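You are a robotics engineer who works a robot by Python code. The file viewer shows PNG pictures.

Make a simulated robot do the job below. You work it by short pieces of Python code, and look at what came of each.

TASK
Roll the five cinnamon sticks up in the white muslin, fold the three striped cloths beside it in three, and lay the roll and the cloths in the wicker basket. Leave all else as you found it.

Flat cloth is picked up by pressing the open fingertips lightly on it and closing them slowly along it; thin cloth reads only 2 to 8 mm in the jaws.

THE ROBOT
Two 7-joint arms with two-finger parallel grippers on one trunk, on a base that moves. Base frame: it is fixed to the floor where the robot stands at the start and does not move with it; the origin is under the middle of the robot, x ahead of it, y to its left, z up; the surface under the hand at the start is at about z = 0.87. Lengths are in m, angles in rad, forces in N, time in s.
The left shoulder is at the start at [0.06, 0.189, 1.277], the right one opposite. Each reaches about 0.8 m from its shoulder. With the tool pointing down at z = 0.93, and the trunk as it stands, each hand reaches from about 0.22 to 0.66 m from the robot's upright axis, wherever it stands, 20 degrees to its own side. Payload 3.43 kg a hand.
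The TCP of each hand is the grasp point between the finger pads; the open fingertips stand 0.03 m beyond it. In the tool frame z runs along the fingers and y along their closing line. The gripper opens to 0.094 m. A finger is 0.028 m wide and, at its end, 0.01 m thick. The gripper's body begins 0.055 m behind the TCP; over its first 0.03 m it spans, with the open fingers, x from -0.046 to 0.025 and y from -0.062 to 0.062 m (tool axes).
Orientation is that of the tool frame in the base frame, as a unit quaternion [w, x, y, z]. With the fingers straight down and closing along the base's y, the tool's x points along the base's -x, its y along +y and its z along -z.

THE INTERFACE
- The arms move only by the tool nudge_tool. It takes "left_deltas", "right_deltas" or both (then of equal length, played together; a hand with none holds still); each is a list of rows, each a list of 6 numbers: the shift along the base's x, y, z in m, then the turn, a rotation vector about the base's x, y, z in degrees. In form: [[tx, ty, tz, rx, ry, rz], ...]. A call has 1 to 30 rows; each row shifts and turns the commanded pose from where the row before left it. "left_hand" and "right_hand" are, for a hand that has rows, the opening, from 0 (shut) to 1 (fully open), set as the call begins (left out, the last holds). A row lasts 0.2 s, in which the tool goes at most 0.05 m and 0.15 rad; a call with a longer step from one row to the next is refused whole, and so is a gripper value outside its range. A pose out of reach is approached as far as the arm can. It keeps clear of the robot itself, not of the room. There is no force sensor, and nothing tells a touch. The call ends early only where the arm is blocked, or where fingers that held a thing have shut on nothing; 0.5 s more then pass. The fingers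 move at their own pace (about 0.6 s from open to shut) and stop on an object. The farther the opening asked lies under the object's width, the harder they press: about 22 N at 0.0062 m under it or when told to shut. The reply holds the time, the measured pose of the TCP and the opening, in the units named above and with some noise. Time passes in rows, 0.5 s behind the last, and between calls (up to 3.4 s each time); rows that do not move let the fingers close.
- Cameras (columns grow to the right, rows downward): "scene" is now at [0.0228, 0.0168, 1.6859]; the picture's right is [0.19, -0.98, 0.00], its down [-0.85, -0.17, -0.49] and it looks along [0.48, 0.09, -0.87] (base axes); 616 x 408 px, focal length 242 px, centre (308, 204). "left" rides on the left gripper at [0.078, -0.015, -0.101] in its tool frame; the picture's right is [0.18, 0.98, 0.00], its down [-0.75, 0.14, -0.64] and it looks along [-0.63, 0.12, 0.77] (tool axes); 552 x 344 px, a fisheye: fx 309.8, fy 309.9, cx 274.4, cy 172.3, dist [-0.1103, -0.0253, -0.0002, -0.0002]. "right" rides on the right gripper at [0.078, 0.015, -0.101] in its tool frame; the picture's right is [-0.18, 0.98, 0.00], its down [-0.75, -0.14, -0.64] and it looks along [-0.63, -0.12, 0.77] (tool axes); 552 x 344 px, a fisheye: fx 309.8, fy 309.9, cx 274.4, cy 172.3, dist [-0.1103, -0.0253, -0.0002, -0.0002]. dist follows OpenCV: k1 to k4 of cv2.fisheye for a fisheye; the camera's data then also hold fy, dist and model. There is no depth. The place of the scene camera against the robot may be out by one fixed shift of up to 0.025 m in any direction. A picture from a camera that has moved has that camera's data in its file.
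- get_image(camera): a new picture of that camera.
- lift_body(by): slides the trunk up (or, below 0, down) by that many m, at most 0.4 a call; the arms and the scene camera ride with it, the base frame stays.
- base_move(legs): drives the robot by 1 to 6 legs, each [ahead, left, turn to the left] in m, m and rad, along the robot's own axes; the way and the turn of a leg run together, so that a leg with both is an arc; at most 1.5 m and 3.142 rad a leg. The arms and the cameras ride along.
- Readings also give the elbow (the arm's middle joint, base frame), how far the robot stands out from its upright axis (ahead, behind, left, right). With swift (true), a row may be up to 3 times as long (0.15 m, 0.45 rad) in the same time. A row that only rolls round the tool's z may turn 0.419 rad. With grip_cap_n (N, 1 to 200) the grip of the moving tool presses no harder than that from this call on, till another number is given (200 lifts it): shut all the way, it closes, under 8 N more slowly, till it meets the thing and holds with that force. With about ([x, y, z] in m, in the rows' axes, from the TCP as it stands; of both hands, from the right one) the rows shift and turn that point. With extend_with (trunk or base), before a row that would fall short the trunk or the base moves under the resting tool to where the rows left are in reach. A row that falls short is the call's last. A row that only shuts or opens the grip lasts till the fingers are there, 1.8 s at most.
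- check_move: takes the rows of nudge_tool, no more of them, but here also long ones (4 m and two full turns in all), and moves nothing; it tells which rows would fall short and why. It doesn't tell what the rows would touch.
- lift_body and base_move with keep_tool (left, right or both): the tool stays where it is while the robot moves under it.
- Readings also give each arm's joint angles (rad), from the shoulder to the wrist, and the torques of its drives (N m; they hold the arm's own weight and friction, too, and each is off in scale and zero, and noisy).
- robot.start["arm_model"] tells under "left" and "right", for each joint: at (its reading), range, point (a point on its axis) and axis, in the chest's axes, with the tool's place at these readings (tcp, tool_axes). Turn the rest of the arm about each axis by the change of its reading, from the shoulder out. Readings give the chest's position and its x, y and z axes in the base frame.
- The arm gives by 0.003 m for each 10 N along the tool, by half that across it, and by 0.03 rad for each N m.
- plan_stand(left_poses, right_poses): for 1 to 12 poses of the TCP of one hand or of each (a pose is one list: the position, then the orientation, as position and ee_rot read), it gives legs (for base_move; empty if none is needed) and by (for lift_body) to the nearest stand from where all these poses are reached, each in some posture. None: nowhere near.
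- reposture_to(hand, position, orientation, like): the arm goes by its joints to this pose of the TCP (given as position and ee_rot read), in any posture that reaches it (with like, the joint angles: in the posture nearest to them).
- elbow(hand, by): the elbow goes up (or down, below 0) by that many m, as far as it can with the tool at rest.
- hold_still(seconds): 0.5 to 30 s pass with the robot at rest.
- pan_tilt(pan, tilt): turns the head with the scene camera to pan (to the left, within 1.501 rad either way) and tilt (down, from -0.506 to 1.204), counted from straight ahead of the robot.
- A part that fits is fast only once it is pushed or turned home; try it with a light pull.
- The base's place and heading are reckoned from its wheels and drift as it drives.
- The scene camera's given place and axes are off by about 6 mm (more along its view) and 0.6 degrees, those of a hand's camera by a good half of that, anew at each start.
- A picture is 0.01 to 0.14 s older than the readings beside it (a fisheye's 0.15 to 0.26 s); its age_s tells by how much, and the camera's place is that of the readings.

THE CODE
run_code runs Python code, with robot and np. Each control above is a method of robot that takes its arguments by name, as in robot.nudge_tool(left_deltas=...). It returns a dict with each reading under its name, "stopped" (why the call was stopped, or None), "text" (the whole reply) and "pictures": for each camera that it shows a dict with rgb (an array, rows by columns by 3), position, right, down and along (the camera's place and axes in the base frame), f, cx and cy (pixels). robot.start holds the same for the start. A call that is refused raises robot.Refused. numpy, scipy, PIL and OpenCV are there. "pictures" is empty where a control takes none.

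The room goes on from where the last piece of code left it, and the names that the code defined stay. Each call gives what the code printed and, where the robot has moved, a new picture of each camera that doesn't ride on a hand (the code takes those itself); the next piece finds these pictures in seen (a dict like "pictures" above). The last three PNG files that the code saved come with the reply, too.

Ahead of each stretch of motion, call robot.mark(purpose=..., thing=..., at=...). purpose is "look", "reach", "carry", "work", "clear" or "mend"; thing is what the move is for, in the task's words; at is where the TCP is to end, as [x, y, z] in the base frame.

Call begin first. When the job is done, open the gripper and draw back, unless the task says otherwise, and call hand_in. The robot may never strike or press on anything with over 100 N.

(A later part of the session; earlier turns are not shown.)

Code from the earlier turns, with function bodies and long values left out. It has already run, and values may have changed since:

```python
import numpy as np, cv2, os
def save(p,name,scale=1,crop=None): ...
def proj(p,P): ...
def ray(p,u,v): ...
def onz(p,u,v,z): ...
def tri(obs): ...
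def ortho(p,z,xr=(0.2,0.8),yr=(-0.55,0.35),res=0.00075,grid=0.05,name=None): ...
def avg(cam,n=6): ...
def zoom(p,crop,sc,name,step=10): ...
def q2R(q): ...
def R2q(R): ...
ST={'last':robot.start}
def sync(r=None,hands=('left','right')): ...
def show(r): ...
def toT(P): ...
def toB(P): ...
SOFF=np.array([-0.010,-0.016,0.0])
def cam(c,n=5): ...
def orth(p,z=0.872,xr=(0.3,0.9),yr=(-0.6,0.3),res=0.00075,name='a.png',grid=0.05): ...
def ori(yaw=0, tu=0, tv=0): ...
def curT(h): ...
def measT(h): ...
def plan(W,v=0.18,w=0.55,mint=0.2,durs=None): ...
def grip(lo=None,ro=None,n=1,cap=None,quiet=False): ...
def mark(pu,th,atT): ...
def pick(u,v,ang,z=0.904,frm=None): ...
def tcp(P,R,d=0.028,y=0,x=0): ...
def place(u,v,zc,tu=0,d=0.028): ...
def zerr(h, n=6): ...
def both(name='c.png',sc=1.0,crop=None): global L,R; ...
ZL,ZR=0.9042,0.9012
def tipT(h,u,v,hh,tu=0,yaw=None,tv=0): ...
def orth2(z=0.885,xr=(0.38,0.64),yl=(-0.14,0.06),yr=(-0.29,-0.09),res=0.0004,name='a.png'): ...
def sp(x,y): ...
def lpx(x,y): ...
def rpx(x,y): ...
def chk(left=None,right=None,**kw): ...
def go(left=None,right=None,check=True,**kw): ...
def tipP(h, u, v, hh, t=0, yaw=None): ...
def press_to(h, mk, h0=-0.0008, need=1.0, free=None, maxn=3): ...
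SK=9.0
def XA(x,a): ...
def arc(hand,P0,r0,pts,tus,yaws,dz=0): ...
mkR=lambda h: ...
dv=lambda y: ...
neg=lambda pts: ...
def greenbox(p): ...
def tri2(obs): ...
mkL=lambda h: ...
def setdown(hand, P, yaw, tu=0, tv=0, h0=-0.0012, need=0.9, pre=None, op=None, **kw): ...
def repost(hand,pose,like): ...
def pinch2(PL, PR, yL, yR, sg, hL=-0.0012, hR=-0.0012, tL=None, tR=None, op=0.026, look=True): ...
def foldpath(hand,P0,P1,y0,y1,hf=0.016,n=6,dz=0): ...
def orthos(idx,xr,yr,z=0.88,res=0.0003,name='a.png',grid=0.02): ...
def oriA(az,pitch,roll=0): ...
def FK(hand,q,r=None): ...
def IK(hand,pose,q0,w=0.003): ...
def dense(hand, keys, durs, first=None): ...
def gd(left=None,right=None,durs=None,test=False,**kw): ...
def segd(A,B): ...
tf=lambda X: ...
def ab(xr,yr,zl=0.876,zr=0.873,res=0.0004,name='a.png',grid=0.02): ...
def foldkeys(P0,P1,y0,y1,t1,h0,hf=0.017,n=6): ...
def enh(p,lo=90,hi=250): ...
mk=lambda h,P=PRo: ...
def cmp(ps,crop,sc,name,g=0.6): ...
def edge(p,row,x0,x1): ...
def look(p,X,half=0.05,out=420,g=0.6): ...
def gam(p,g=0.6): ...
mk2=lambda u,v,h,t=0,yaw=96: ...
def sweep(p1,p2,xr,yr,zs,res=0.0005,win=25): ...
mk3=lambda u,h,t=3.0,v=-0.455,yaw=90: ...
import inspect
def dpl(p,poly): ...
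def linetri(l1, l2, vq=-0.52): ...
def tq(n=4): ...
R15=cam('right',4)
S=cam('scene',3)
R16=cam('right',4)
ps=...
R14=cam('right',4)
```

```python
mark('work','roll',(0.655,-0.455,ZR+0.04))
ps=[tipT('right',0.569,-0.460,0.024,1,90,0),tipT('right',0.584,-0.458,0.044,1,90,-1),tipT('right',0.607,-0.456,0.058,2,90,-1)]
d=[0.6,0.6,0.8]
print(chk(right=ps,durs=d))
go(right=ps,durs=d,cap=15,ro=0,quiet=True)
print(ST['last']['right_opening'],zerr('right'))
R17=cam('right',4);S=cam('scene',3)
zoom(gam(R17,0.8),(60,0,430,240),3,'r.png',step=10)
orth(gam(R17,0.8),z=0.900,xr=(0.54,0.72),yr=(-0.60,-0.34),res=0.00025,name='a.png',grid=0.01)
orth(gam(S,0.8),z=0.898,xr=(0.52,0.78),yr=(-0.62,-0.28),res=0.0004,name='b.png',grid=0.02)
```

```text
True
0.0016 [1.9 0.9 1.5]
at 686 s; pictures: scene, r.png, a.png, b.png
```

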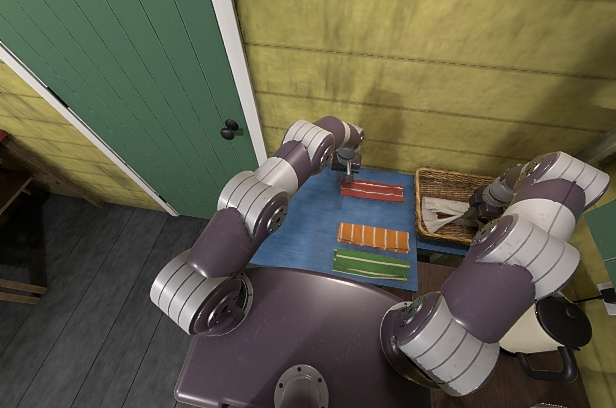

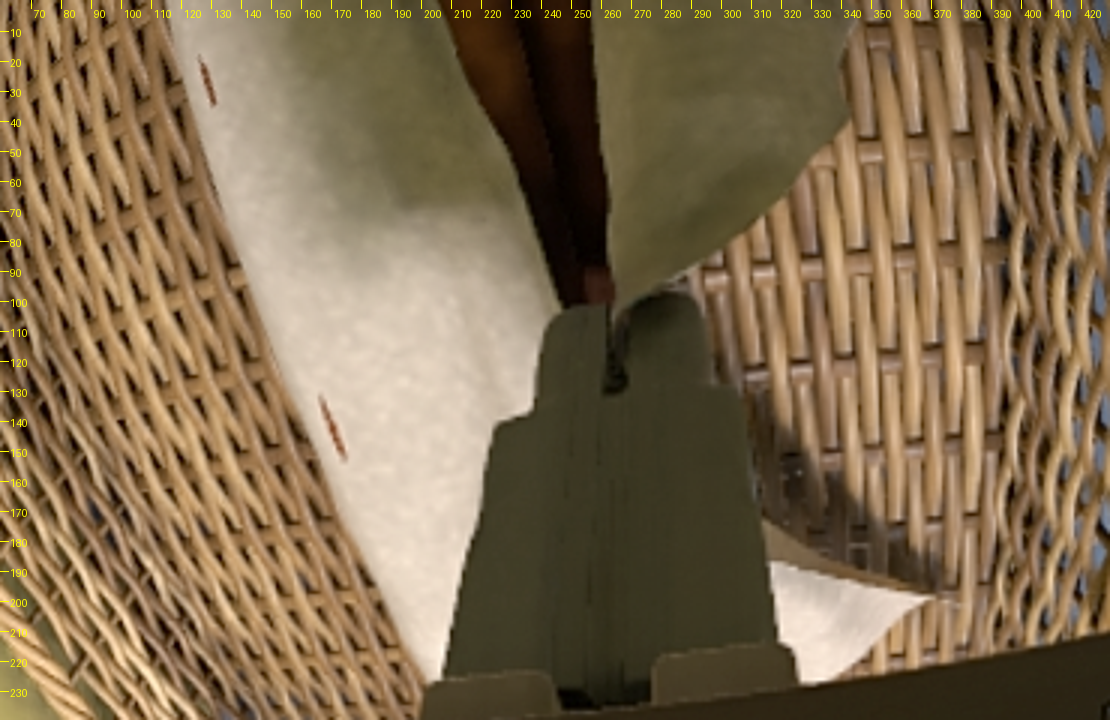

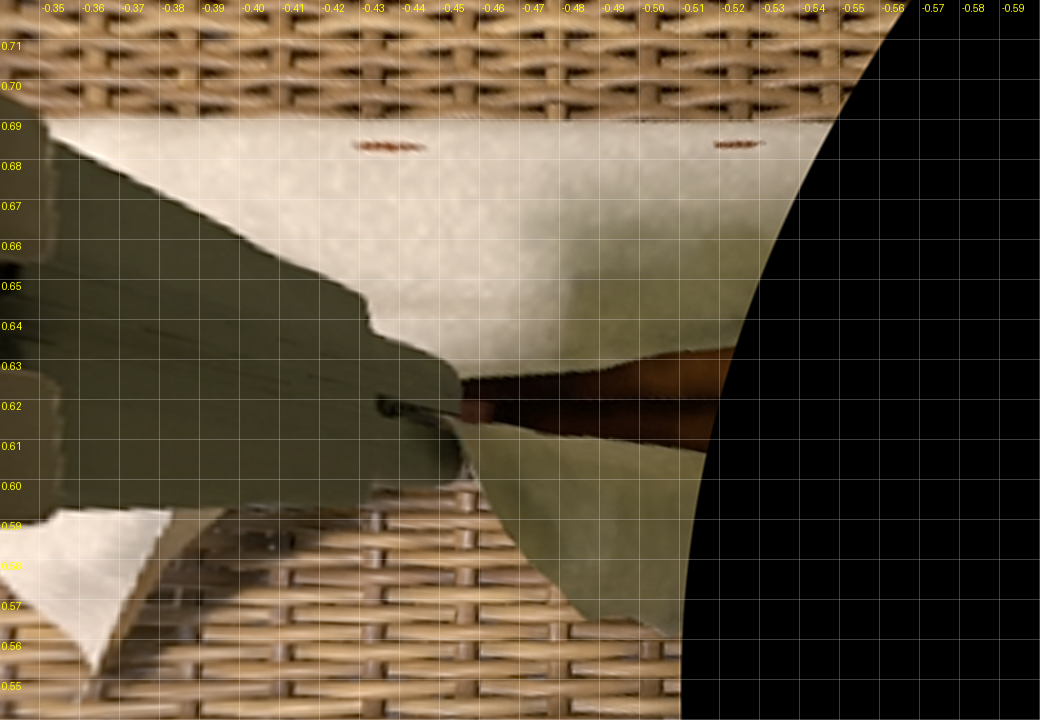

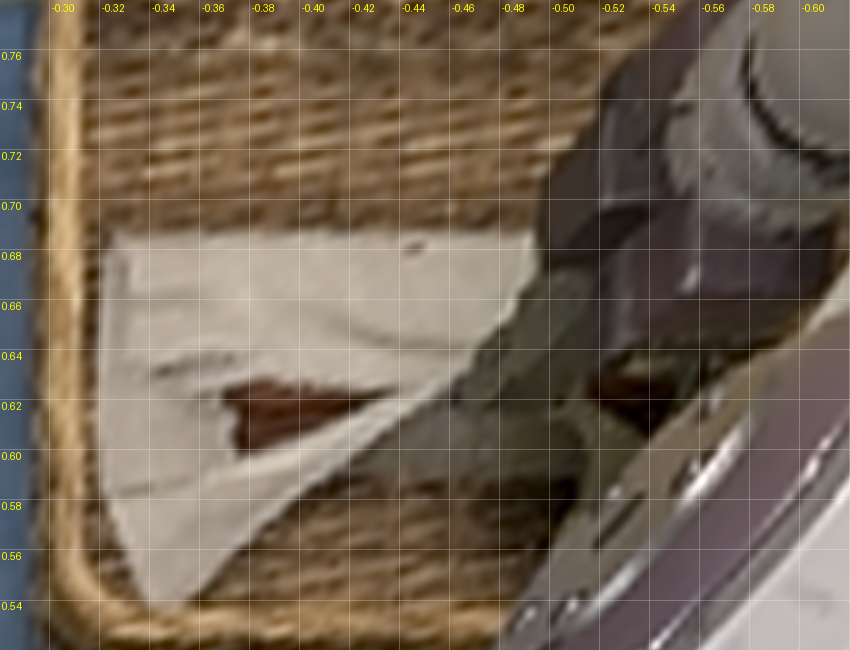

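```python
p0=robot.start['pictures']['scene']
print({k:(v if k!='rgb' else v.shape) for k,v in p0.items()})
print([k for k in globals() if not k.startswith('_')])
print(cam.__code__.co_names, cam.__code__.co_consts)
```

```text
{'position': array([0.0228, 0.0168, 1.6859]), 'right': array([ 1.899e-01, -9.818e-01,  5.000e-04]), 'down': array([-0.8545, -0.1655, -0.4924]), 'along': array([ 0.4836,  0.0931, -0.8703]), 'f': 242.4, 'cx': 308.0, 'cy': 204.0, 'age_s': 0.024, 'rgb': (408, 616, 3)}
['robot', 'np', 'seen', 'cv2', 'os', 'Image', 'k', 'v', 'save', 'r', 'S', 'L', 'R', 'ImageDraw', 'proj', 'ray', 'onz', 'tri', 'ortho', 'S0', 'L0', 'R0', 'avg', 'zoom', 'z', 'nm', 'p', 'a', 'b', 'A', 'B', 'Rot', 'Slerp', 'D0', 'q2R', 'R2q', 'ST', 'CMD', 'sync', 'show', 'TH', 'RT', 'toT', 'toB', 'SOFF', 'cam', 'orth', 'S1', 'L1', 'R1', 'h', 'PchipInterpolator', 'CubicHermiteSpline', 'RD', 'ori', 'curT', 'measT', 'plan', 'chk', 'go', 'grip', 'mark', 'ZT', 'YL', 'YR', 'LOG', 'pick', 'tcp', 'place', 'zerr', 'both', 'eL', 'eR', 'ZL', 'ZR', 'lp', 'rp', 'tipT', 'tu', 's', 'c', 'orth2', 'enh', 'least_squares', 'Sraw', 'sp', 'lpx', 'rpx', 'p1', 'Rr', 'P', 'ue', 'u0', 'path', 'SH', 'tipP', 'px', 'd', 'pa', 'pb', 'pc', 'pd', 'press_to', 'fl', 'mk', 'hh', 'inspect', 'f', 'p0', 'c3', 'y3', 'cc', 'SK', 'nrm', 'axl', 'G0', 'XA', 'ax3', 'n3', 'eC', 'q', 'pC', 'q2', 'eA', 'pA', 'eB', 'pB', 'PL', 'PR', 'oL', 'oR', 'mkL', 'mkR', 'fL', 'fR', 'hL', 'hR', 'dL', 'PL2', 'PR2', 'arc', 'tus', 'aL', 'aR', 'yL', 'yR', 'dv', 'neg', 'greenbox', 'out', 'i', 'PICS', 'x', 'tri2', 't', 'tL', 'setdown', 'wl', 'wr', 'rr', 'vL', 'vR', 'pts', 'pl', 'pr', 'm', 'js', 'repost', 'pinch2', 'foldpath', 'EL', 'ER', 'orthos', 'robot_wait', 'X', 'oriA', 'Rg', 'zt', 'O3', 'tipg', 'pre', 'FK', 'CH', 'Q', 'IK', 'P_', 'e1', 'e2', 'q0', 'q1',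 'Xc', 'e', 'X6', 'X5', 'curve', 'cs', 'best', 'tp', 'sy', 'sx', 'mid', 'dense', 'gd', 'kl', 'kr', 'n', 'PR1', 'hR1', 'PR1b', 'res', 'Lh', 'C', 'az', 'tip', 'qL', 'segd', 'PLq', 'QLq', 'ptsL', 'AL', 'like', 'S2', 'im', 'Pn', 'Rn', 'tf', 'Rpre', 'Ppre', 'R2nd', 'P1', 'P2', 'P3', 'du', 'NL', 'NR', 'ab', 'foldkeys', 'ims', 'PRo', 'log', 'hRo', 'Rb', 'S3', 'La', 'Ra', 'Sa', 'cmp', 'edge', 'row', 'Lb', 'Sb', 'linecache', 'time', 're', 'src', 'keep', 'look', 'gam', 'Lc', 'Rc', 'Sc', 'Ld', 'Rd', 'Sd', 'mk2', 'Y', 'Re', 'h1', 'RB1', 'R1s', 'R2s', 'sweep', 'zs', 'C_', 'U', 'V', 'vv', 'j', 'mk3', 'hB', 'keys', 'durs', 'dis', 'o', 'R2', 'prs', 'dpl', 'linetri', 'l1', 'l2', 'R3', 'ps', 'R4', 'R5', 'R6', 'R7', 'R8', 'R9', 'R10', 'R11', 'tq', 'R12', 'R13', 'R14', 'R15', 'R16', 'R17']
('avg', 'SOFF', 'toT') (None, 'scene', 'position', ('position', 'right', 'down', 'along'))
at 686 s; pictures: none, as the robot has not moved
```

```python
q=dict(p0); q['position']=toT(np.array(p0['position'])+SOFF)
for k_ in ('right','down','along'): q[k_]=toT(np.array(p0[k_]))
orth(q,z=0.874,xr=(0.3,0.82),yr=(-0.35,0.35),res=0.0006,name='a.png',grid=0.05)
print(SK, SOFF)
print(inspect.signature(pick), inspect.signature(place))
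```

```text
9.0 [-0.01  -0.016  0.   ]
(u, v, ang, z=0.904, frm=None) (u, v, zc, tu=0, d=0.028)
at 686 s; pictures: a.png
```

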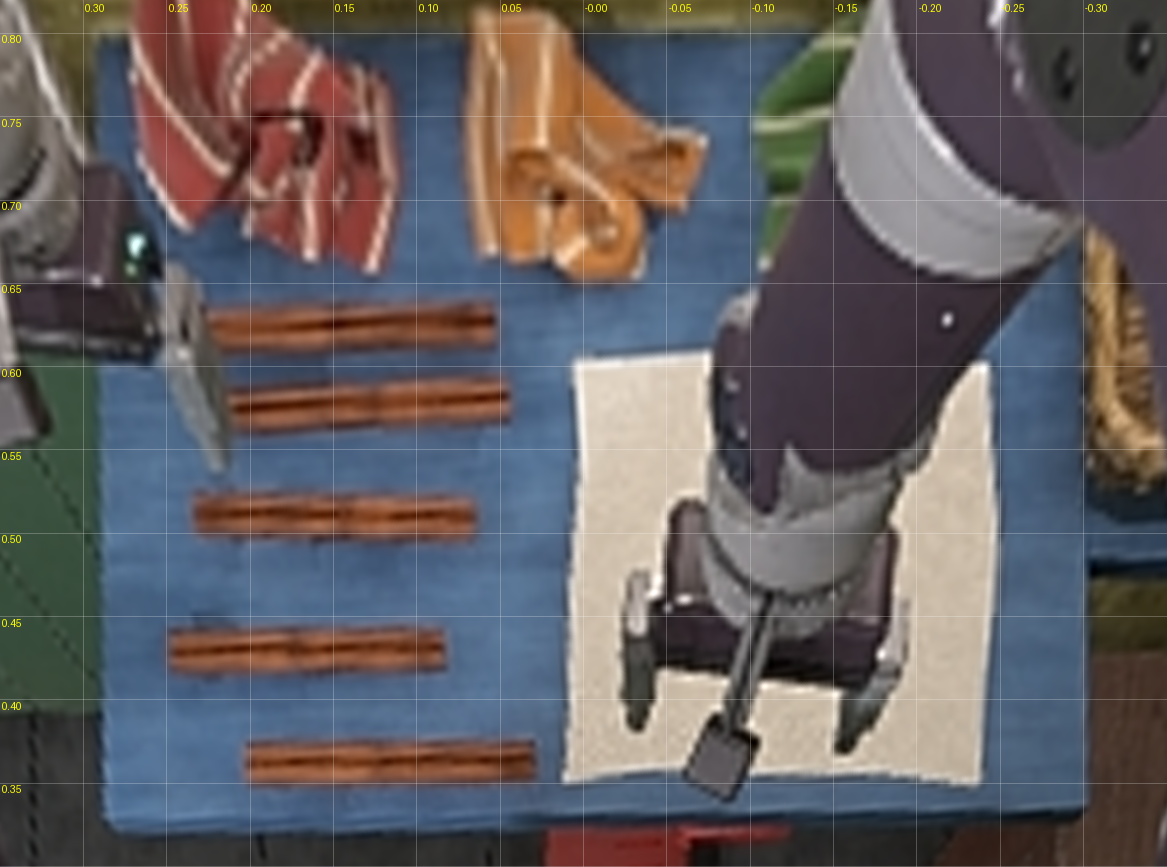

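```python
ps=[tipT('right',0.626,-0.455,0.059,2,90,-2)]
d=[1.0]
go(right=ps,durs=d,cap=15,ro=0,quiet=True)
print(ST['last']['right_opening'],zerr('right'))
R18=cam('right',4);S=cam('scene',3)
zoom(gam(R18,0.8),(60,0,430,240),3,'r.png',step=10)
orth(gam(R18,0.7),z=0.900,xr=(0.54,0.72),yr=(-0.60,-0.32),res=0.00025,name='a.png',grid=0.01)
orth(gam(S,0.8),z=0.898,xr=(0.52,0.78),yr=(-0.62,-0.28),res=0.0004,name='b.png',grid=0.02)
```

```text
0.0016 [1.2 0.9 1.7]
at 687 s; pictures: scene, r.png, a.png, b.png
```

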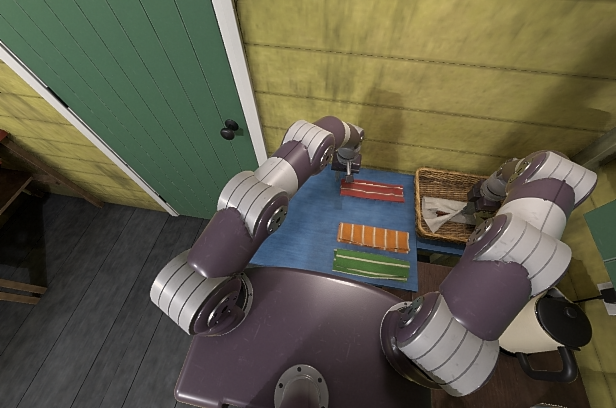

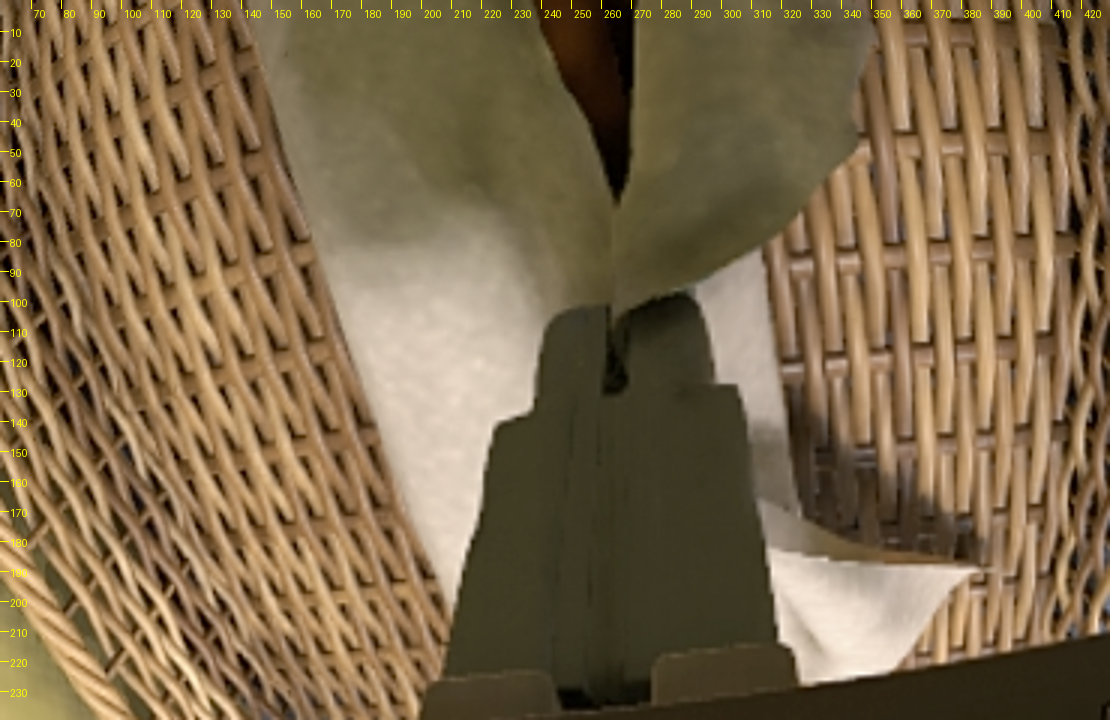

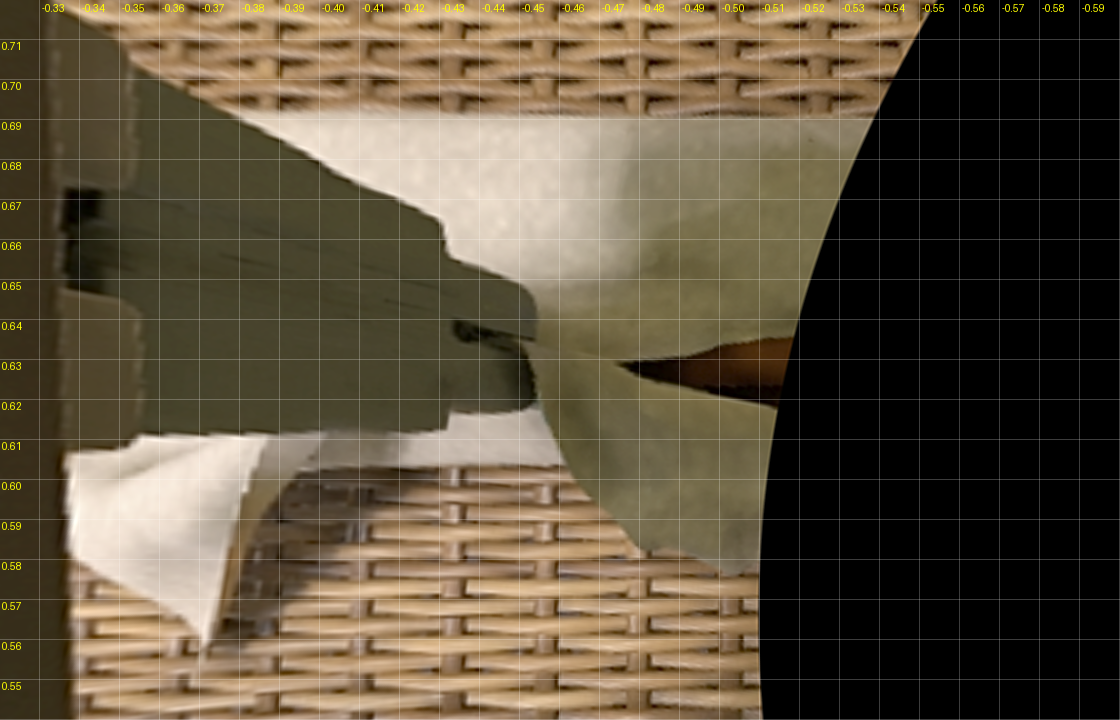

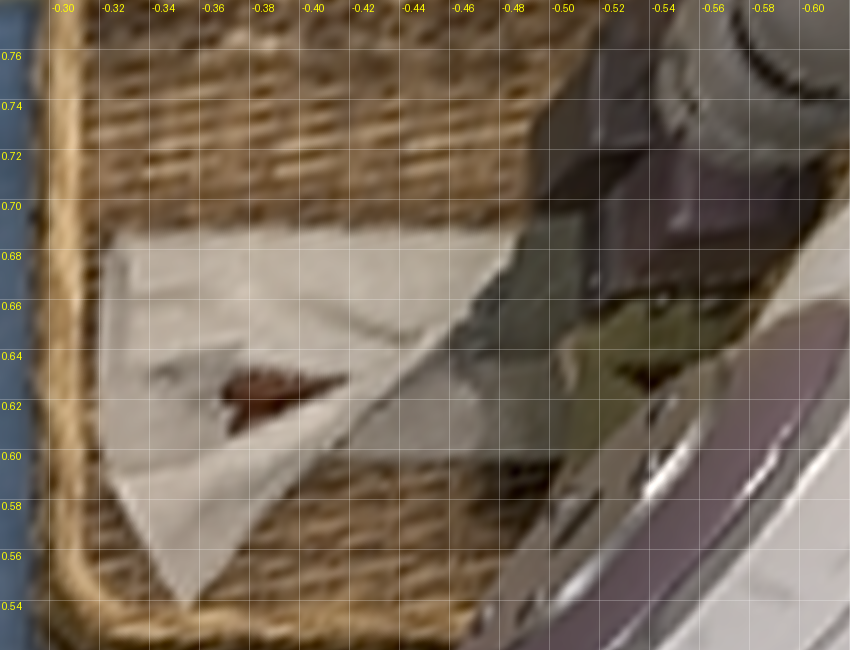

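```python
mark('mend','roll',(0.57,-0.458,ZR+0.012))
ps=[tipT('right',0.603,-0.456,0.055,1,90,-1),tipT('right',0.581,-0.457,0.037,0,90,0),tipT('right',0.567,-0.458,0.013,-1,90,0)]
d=[0.6,0.6,0.6]
go(right=ps,durs=d,cap=15,ro=0,quiet=True)
ps=[tipT('right',0.566,-0.458,0.014,-1,90,0),tipT('right',0.572,-0.462,0.045,1,90,0),tipT('right',0.628,-0.466,0.055,8,92,0)]
go(right=ps,durs=[0.4,0.6,0.8],cap=20,ro=0.022,quiet=True)
R19=cam('right',4);S=cam('scene',3)
zoom(gam(R19,0.8),(60,0,480,240),2,'r.png',step=20)
orth(gam(R19,0.7),z=0.900,xr=(0.54,0.72),yr=(-0.60,-0.32),res=0.00025,name='a.png',grid=0.01)
orth(gam(S,0.8),z=0.890,xr=(0.52,0.78),yr=(-0.62,-0.28),res=0.0004,name='b.png',grid=0.02)
print(R19['position'])
```

```text
[ 0.59934479 -0.54334043  1.0553    ]
at 692 s; pictures: scene, r.png, a.png, b.png
```

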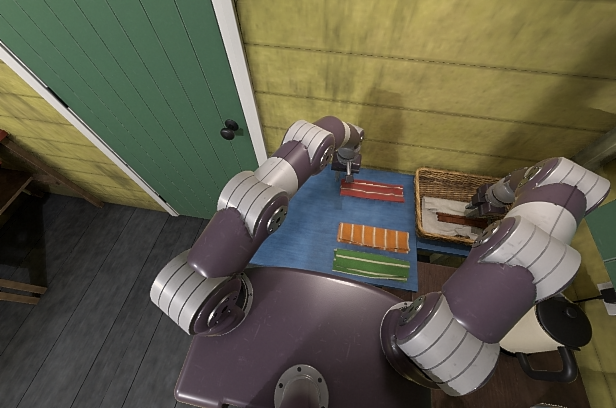

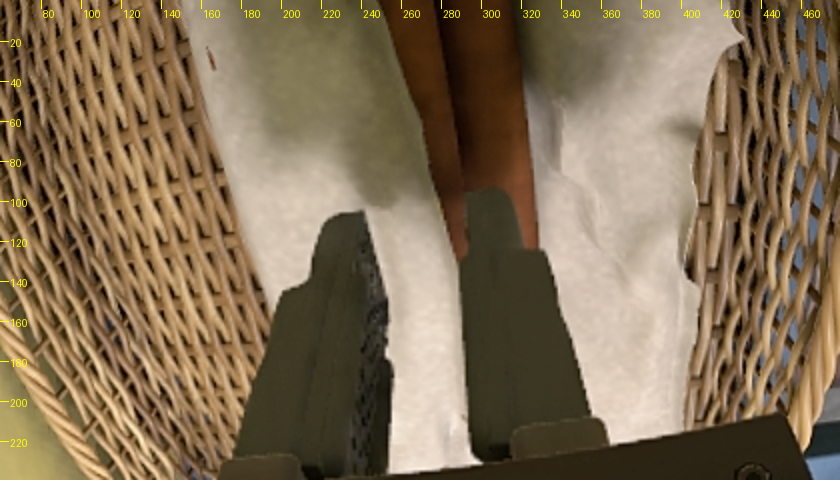

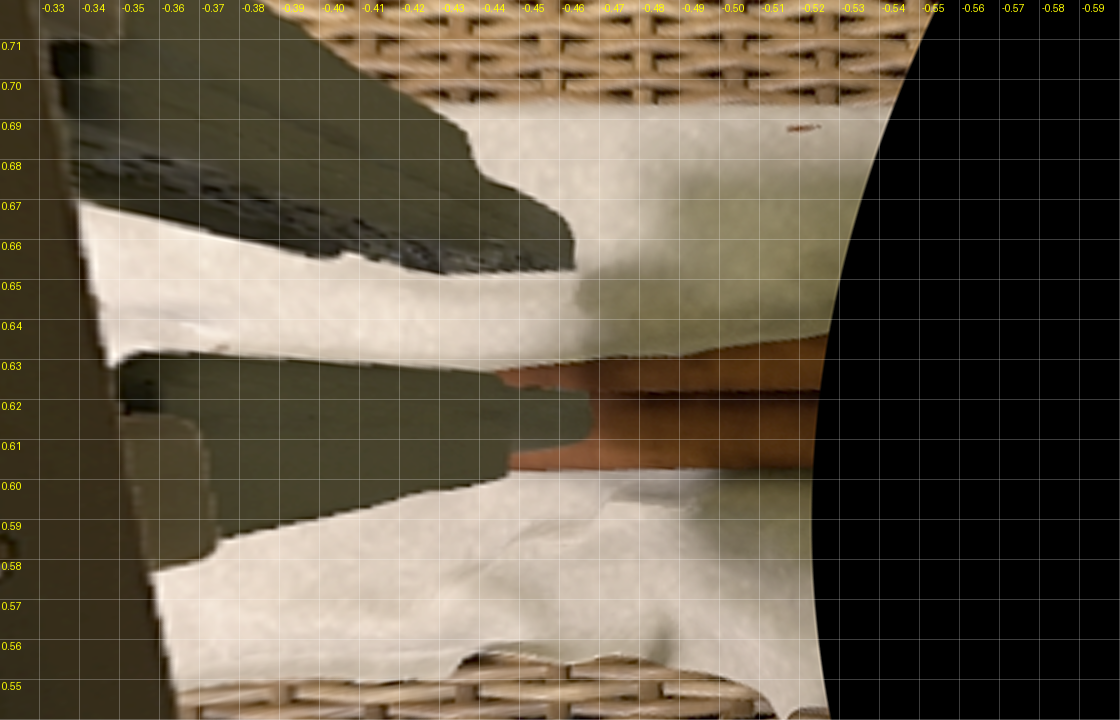

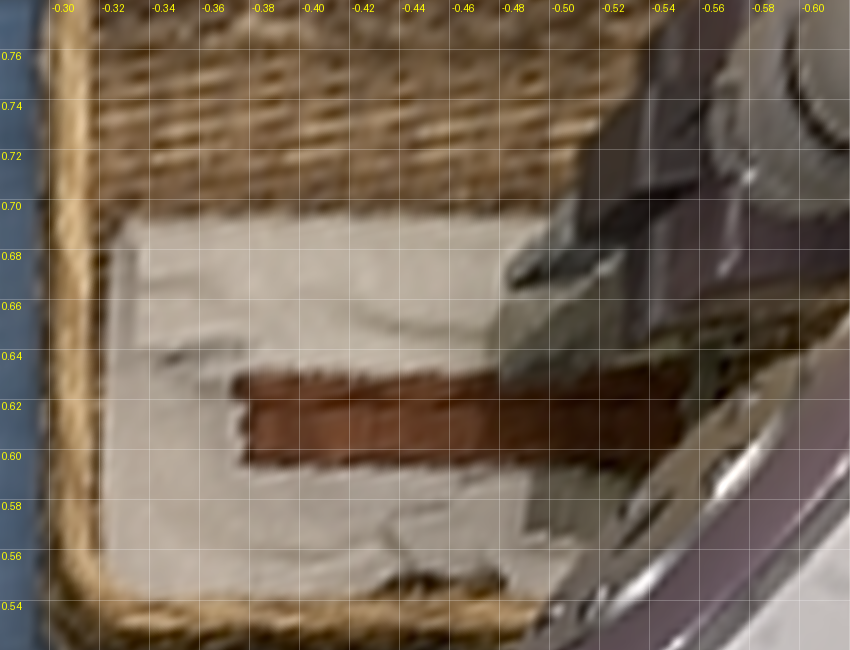

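```python
ps=[tipT('right',0.643,-0.462,0.042,3,90,-1),tipT('right',0.643,-0.462,0.0315,3,90,0)]
d=[0.6,0.6]
print(chk(right=ps,durs=d))
go(right=ps,durs=d,cap=20,ro=0.042,quiet=True)
print(ST['last']['right_opening'],zerr('right'),tq())
R20=cam('right',4)
zoom(gam(R20,0.7),(120,0,420,240),3,'r.png',step=10)
orth(gam(R20,0.7),z=0.903,xr=(0.58,0.72),yr=(-0.58,-0.38),res=0.0002,name='a.png',grid=0.01)
zs=np.arange(0.885,0.915,0.001)
c,U,V=sweep(R19,R20,(0.62,0.70),(-0.54,-0.48),zs,res=0.0005,win=25)
for vv in (-0.495,-0.51):
    j=np.argmin(abs(V[0]-vv)) if V[0,0]!=V[0,-1] else None
    print(vv,[(round(U[i,j],3),round(zs[np.argmax(c[:,i,j])]-0.8712,3),round(float(c[:,i,j].max()),2)) for i in range(0,U.shape[0],12)])
```

```text
True
0.0418 [0.7 1.2 1.2] [  0.64 -16.05 -11.14  -3.97   0.05  -0.15   0.13]
-0.495 [(np.float64(0.7), np.float64(0.043), 0.38), (np.float64(0.694), np.float64(0.043), 0.44), (np.float64(0.688), np.float64(0.044), 0.53), (np.float64(0.682), np.float64(0.043), 0.6), (np.float64(0.676), np.float64(0.044), 0.31), (np.float64(0.67), np.float64(0.044), 0.18), (np.float64(0.664), np.float64(0.044), 0.02), (np.float64(0.658), np.float64(0.039), 0.32), (np.float64(0.652), np.float64(0.044), 0.6), (np.float64(0.646), np.float64(0.04), 0.56), (np.float64(0.64), np.float64(0.04), 0.63), (np.float64(0.634), np.float64(0.044), 0.91), (np.float64(0.628), np.float64(0.044), 0.9), (np.float64(0.622), np.float64(0.044), 0.8)]
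-0.51 [(np.float64(0.7), np.float64(0.043), 0.49), (np.float64(0.694), np.float64(0.043), 0.46), (np.float64(0.688), np.float64(0.044), 0.43), (np.float64(0.682), np.float64(0.034), 0.21), (np.float64(0.676), np.float64(0.044), 0.36), (np.float64(0.67), np.float64(0.044), 0.08), (np.float64(0.664), np.float64(0.044), 0.05), (np.float64(0.658), np.float64(0.044), 0.25), (np.float64(0.652), np.float64(0.044), 0.35), (np.float64(0.646), np.float64(0.044), 0.59), (np.float64(0.64), np.float64(0.043), 0.73), (np.float64(0.634), np.float64(0.044), 0.92), (np.float64(0.628), np.float64(0.044), 0.91), (np.float64(0.622), np.float64(0.044), 0.7)]
at 694 s; pictures: scene, r.png, a.png
```

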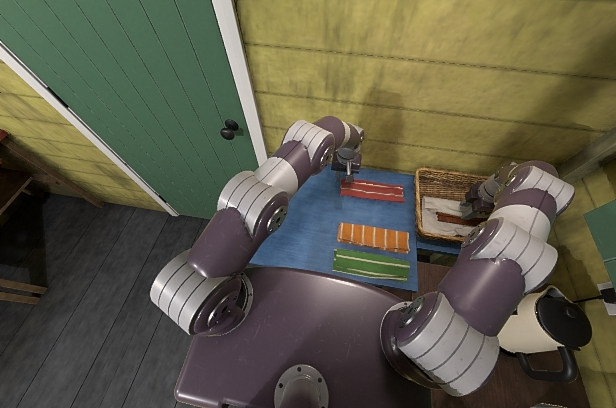

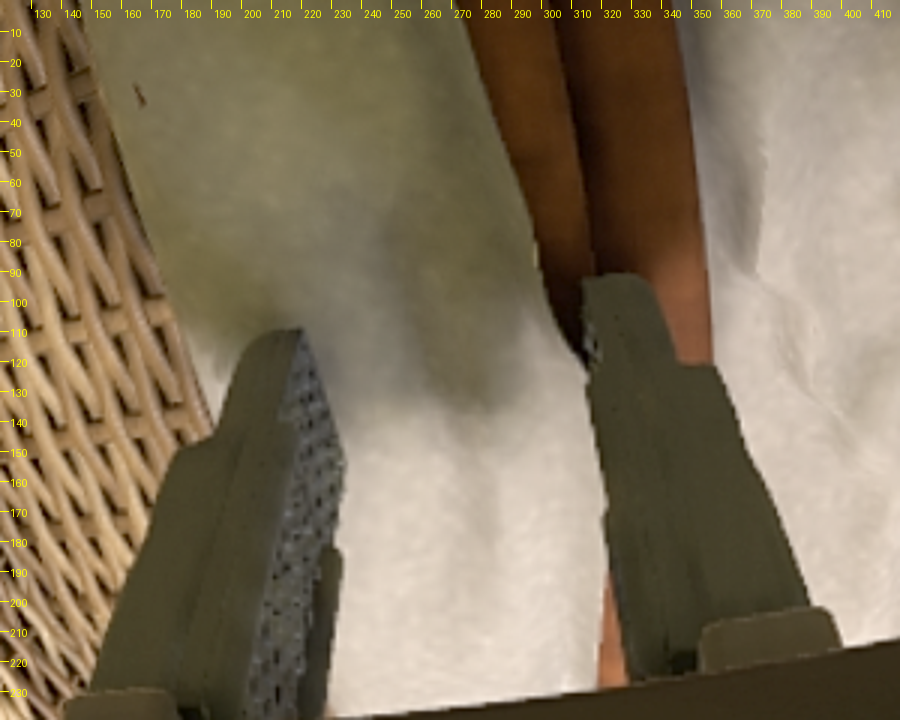

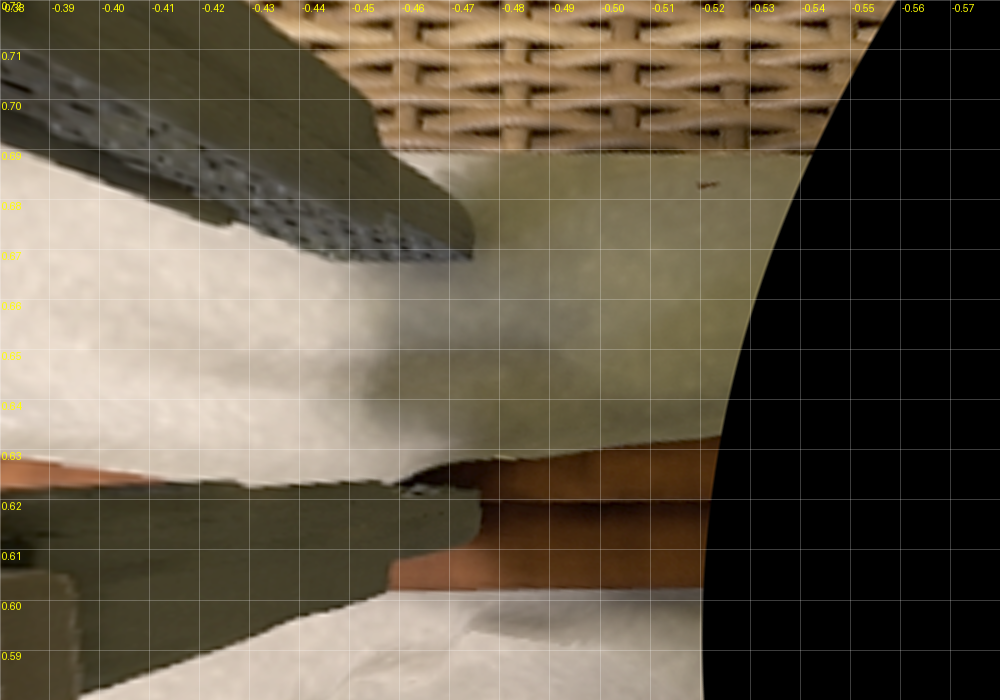

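```python
go(right=[tipT('right',0.6425,-0.463,0.0292,2,90,0)],durs=[0.4],quiet=True)
print(ST['last']['right_opening'],zerr('right'),tq())
R21=cam('right',4)
zoom(gam(R21,0.7),(120,0,420,240),3,'r.png',step=10)
```

```text
0.0418 [1.3 1.2 1. ] [  0.71 -15.8  -12.06  -4.65   0.03   0.03   0.08]
at 695 s; pictures: scene, r.png
```

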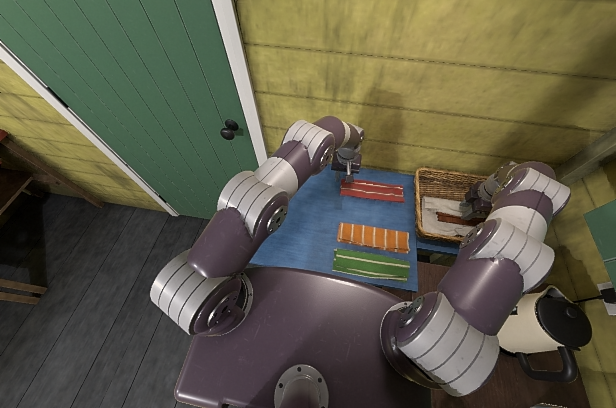

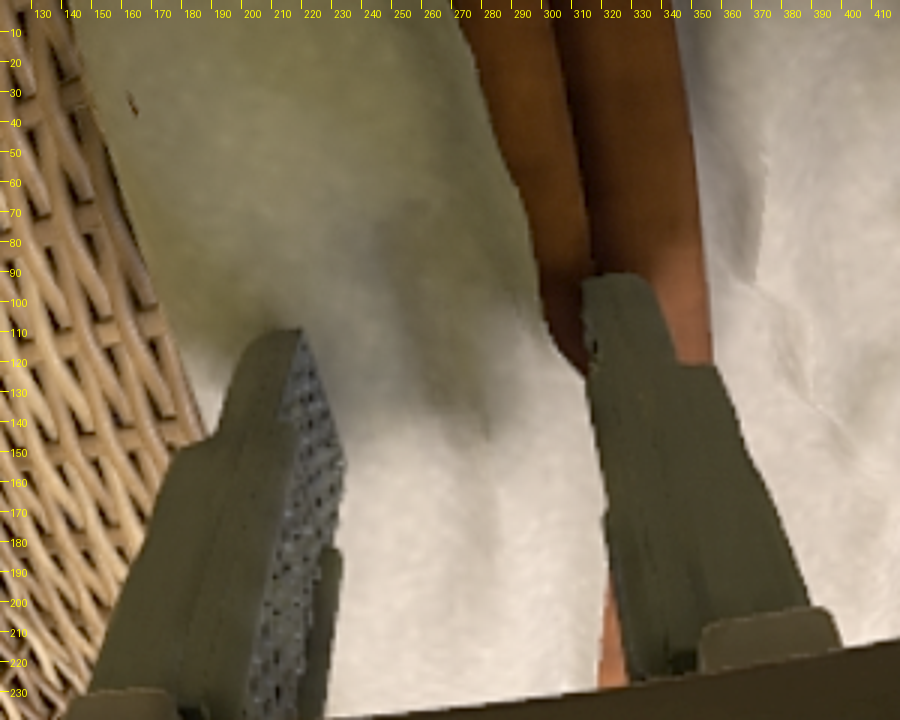

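```python
go(right=[tipT('right',0.6425,-0.463,0.0278,-1,90,0)],durs=[0.4],quiet=True)
print(ST['last']['right_opening'],zerr('right'),tq())
R21=cam('right',4)
zoom(gam(R21,0.7),(120,0,420,240),3,'r.png',step=10)
```

```text
0.0418 [1.2 1.8 1.9] [  0.05 -15.74 -11.62  -4.42  -0.06  -0.12   0.15]
at 696 s; pictures: scene, r.png
```

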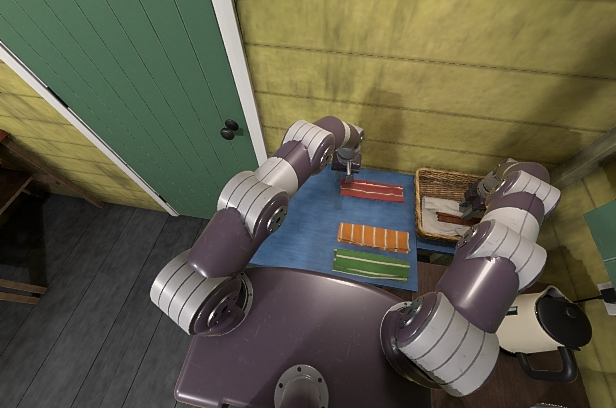

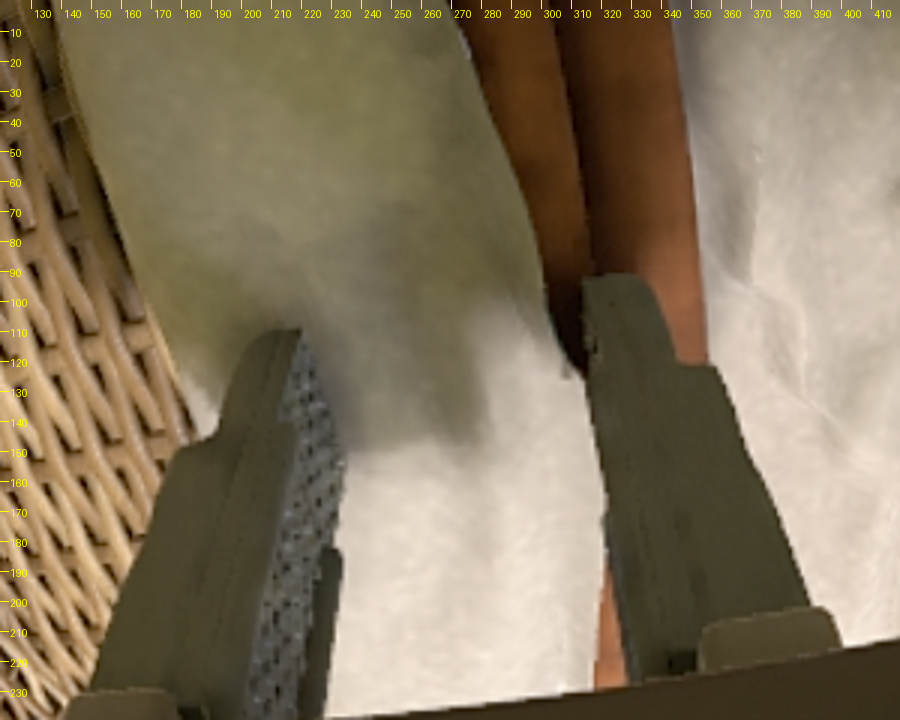

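```python
ps=[tipT('right',0.643,-0.463,0.0278,-1,90,0),tipT('right',0.662,-0.463,0.0280,1,90,-1),tipT('right',0.662,-0.463,0.0280,1,90,-1)]
print(chk(right=ps,durs=[0.2,1.2,0.4]))
go(right=ps,durs=[0.2,1.2,0.4],ro=0,cap=9,quiet=True)
print(ST['last']['right_opening'],zerr('right'),tq())
R22=cam('right',4)
zoom(gam(R22,0.7),(120,0,420,240),3,'r.png',step=10)
```

```text
True
0.0016 [0.9 1.3 1.2] [ 5.500e-01 -1.589e+01 -1.243e+01 -4.820e+00 -1.000e-02 -5.000e-02
  1.000e-01]
at 700 s; pictures: scene, r.png
```

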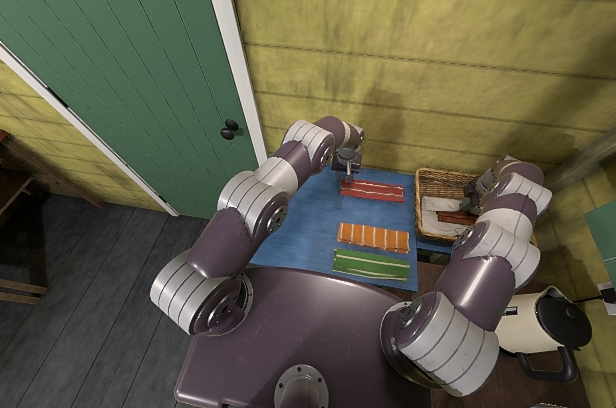

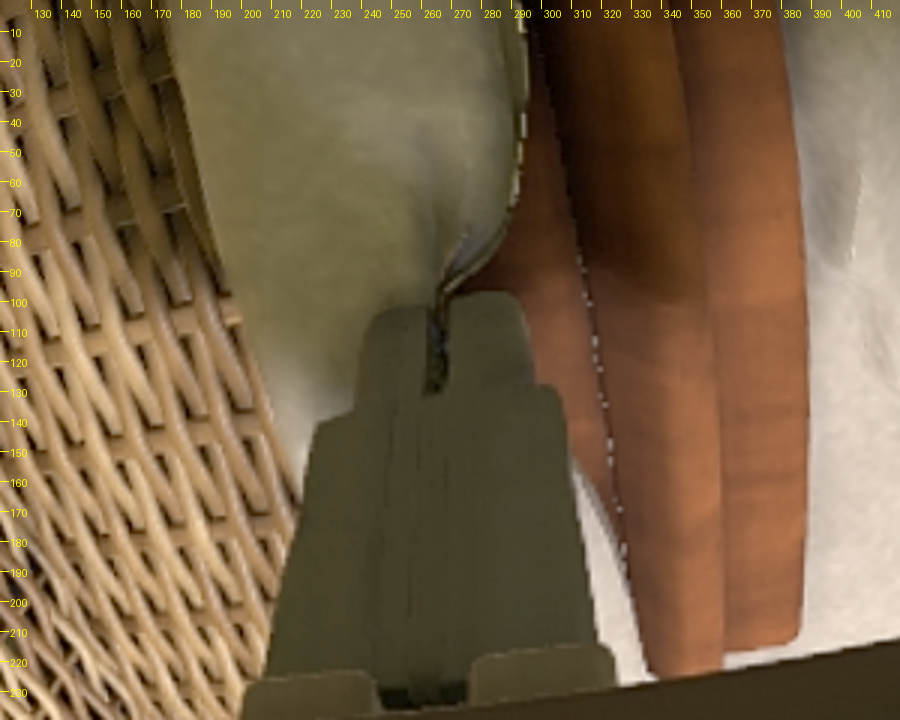

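```python
keys=[(0.662,-0.463,0.028,1.4,90),(0.672,-0.463,0.050,4,90),(0.695,-0.463,0.060,8.5,90),(0.722,-0.463,0.048,13.5,90),(0.738,-0.463,0.030,17,90)]
durs=[0.6,0.6,0.6,0.6]
print(gd(None,keys,durs,test=True))
gd(None,keys,durs,ro=0,cap=15,quiet=True)
print(ST['last']['right_opening'],zerr('right'))
R23=cam('right',4);S=cam('scene',3)
zoom(gam(R23,0.8),(120,0,540,240),2,'r.png',step=20)
orth(gam(R23,0.7),z=0.890,xr=(0.58,0.78),yr=(-0.60,-0.32),res=0.00025,name='a.png',grid=0.01)
orth(gam(S,0.8),z=0.890,xr=(0.52,0.80),yr=(-0.62,-0.28),res=0.0004,name='b.png',grid=0.02)
print(R23['position'])
```

```text
True
0.0016 [1.5 0.8 0.9]
[ 0.68972623 -0.52213559  1.0341    ]
at 703 s; pictures: scene, r.png, a.png, b.png
```

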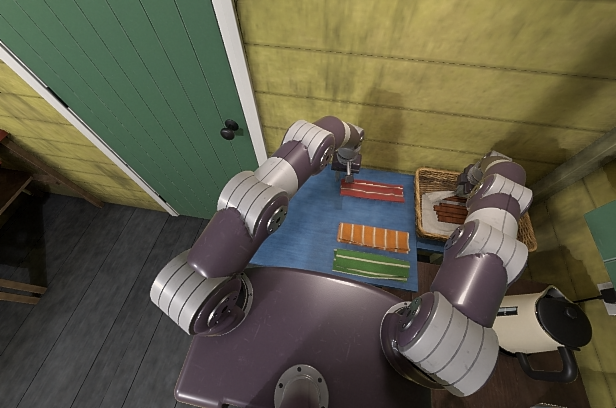

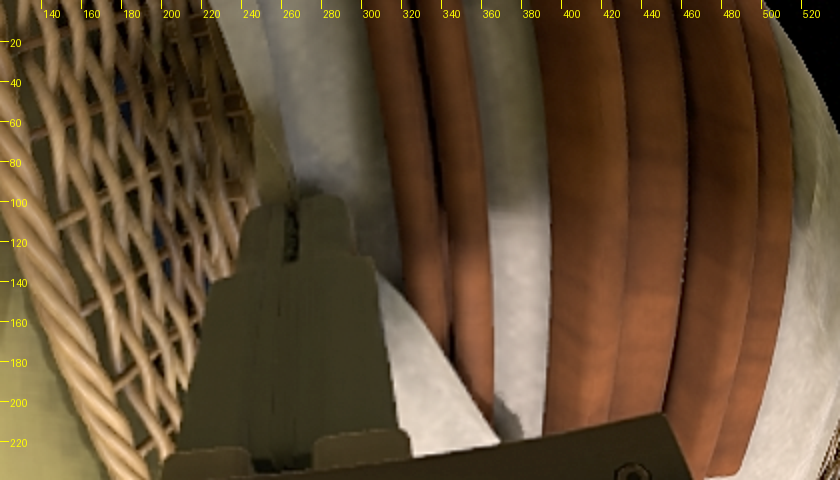

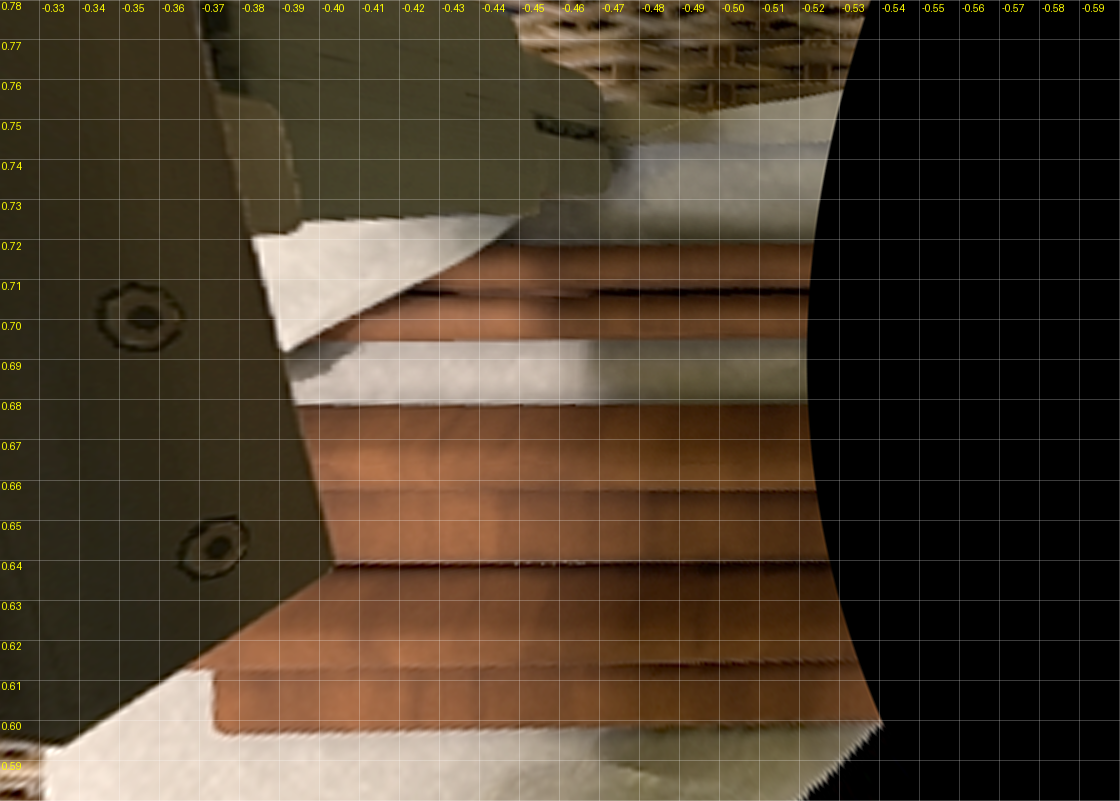

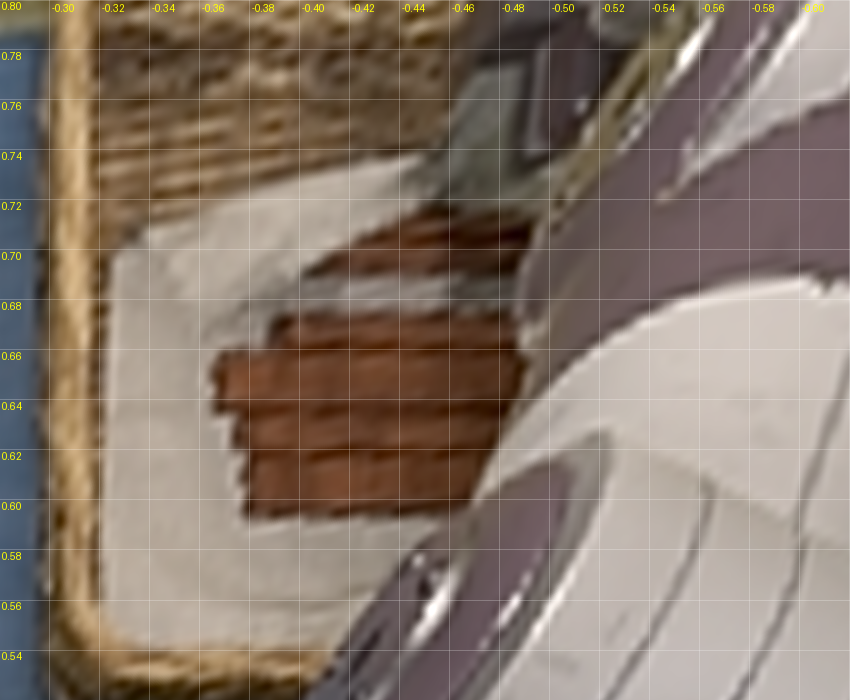

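```python
keys=[(0.738,-0.463,0.030,17,90),(0.738,-0.463,0.032,17,90),(0.728,-0.460,0.068,15,90),(0.66,-0.458,0.066,4,90),(0.600,-0.460,0.045,0,90)]
durs=[0.4,0.6,0.8,0.8]
print(gd(None,keys,durs,test=True))
mark('reach','cinnamon sticks',(0.595,-0.46,ZR+0.018))
gd(None,keys,durs,ro=0.018,cap=20,quiet=True)
R24=cam('right',4);S=cam('scene',3)
zoom(gam(R24,0.8),(0,0,440,240),2,'r.png',step=20)
orth(gam(R24,0.7),z=0.889,xr=(0.53,0.78),yr=(-0.60,-0.32),res=0.00028,name='a.png',grid=0.01)
orth(gam(S,0.8),z=0.890,xr=(0.52,0.80),yr=(-0.62,-0.28),res=0.0004,name='b.png',grid=0.02)
print(R24['position'],zerr('right'))
```

```text
True
[ 0.58587001 -0.53616894  1.0491    ] [0.7 1.9 1.9]
at 707 s; pictures: scene, r.png, a.png, b.png
```

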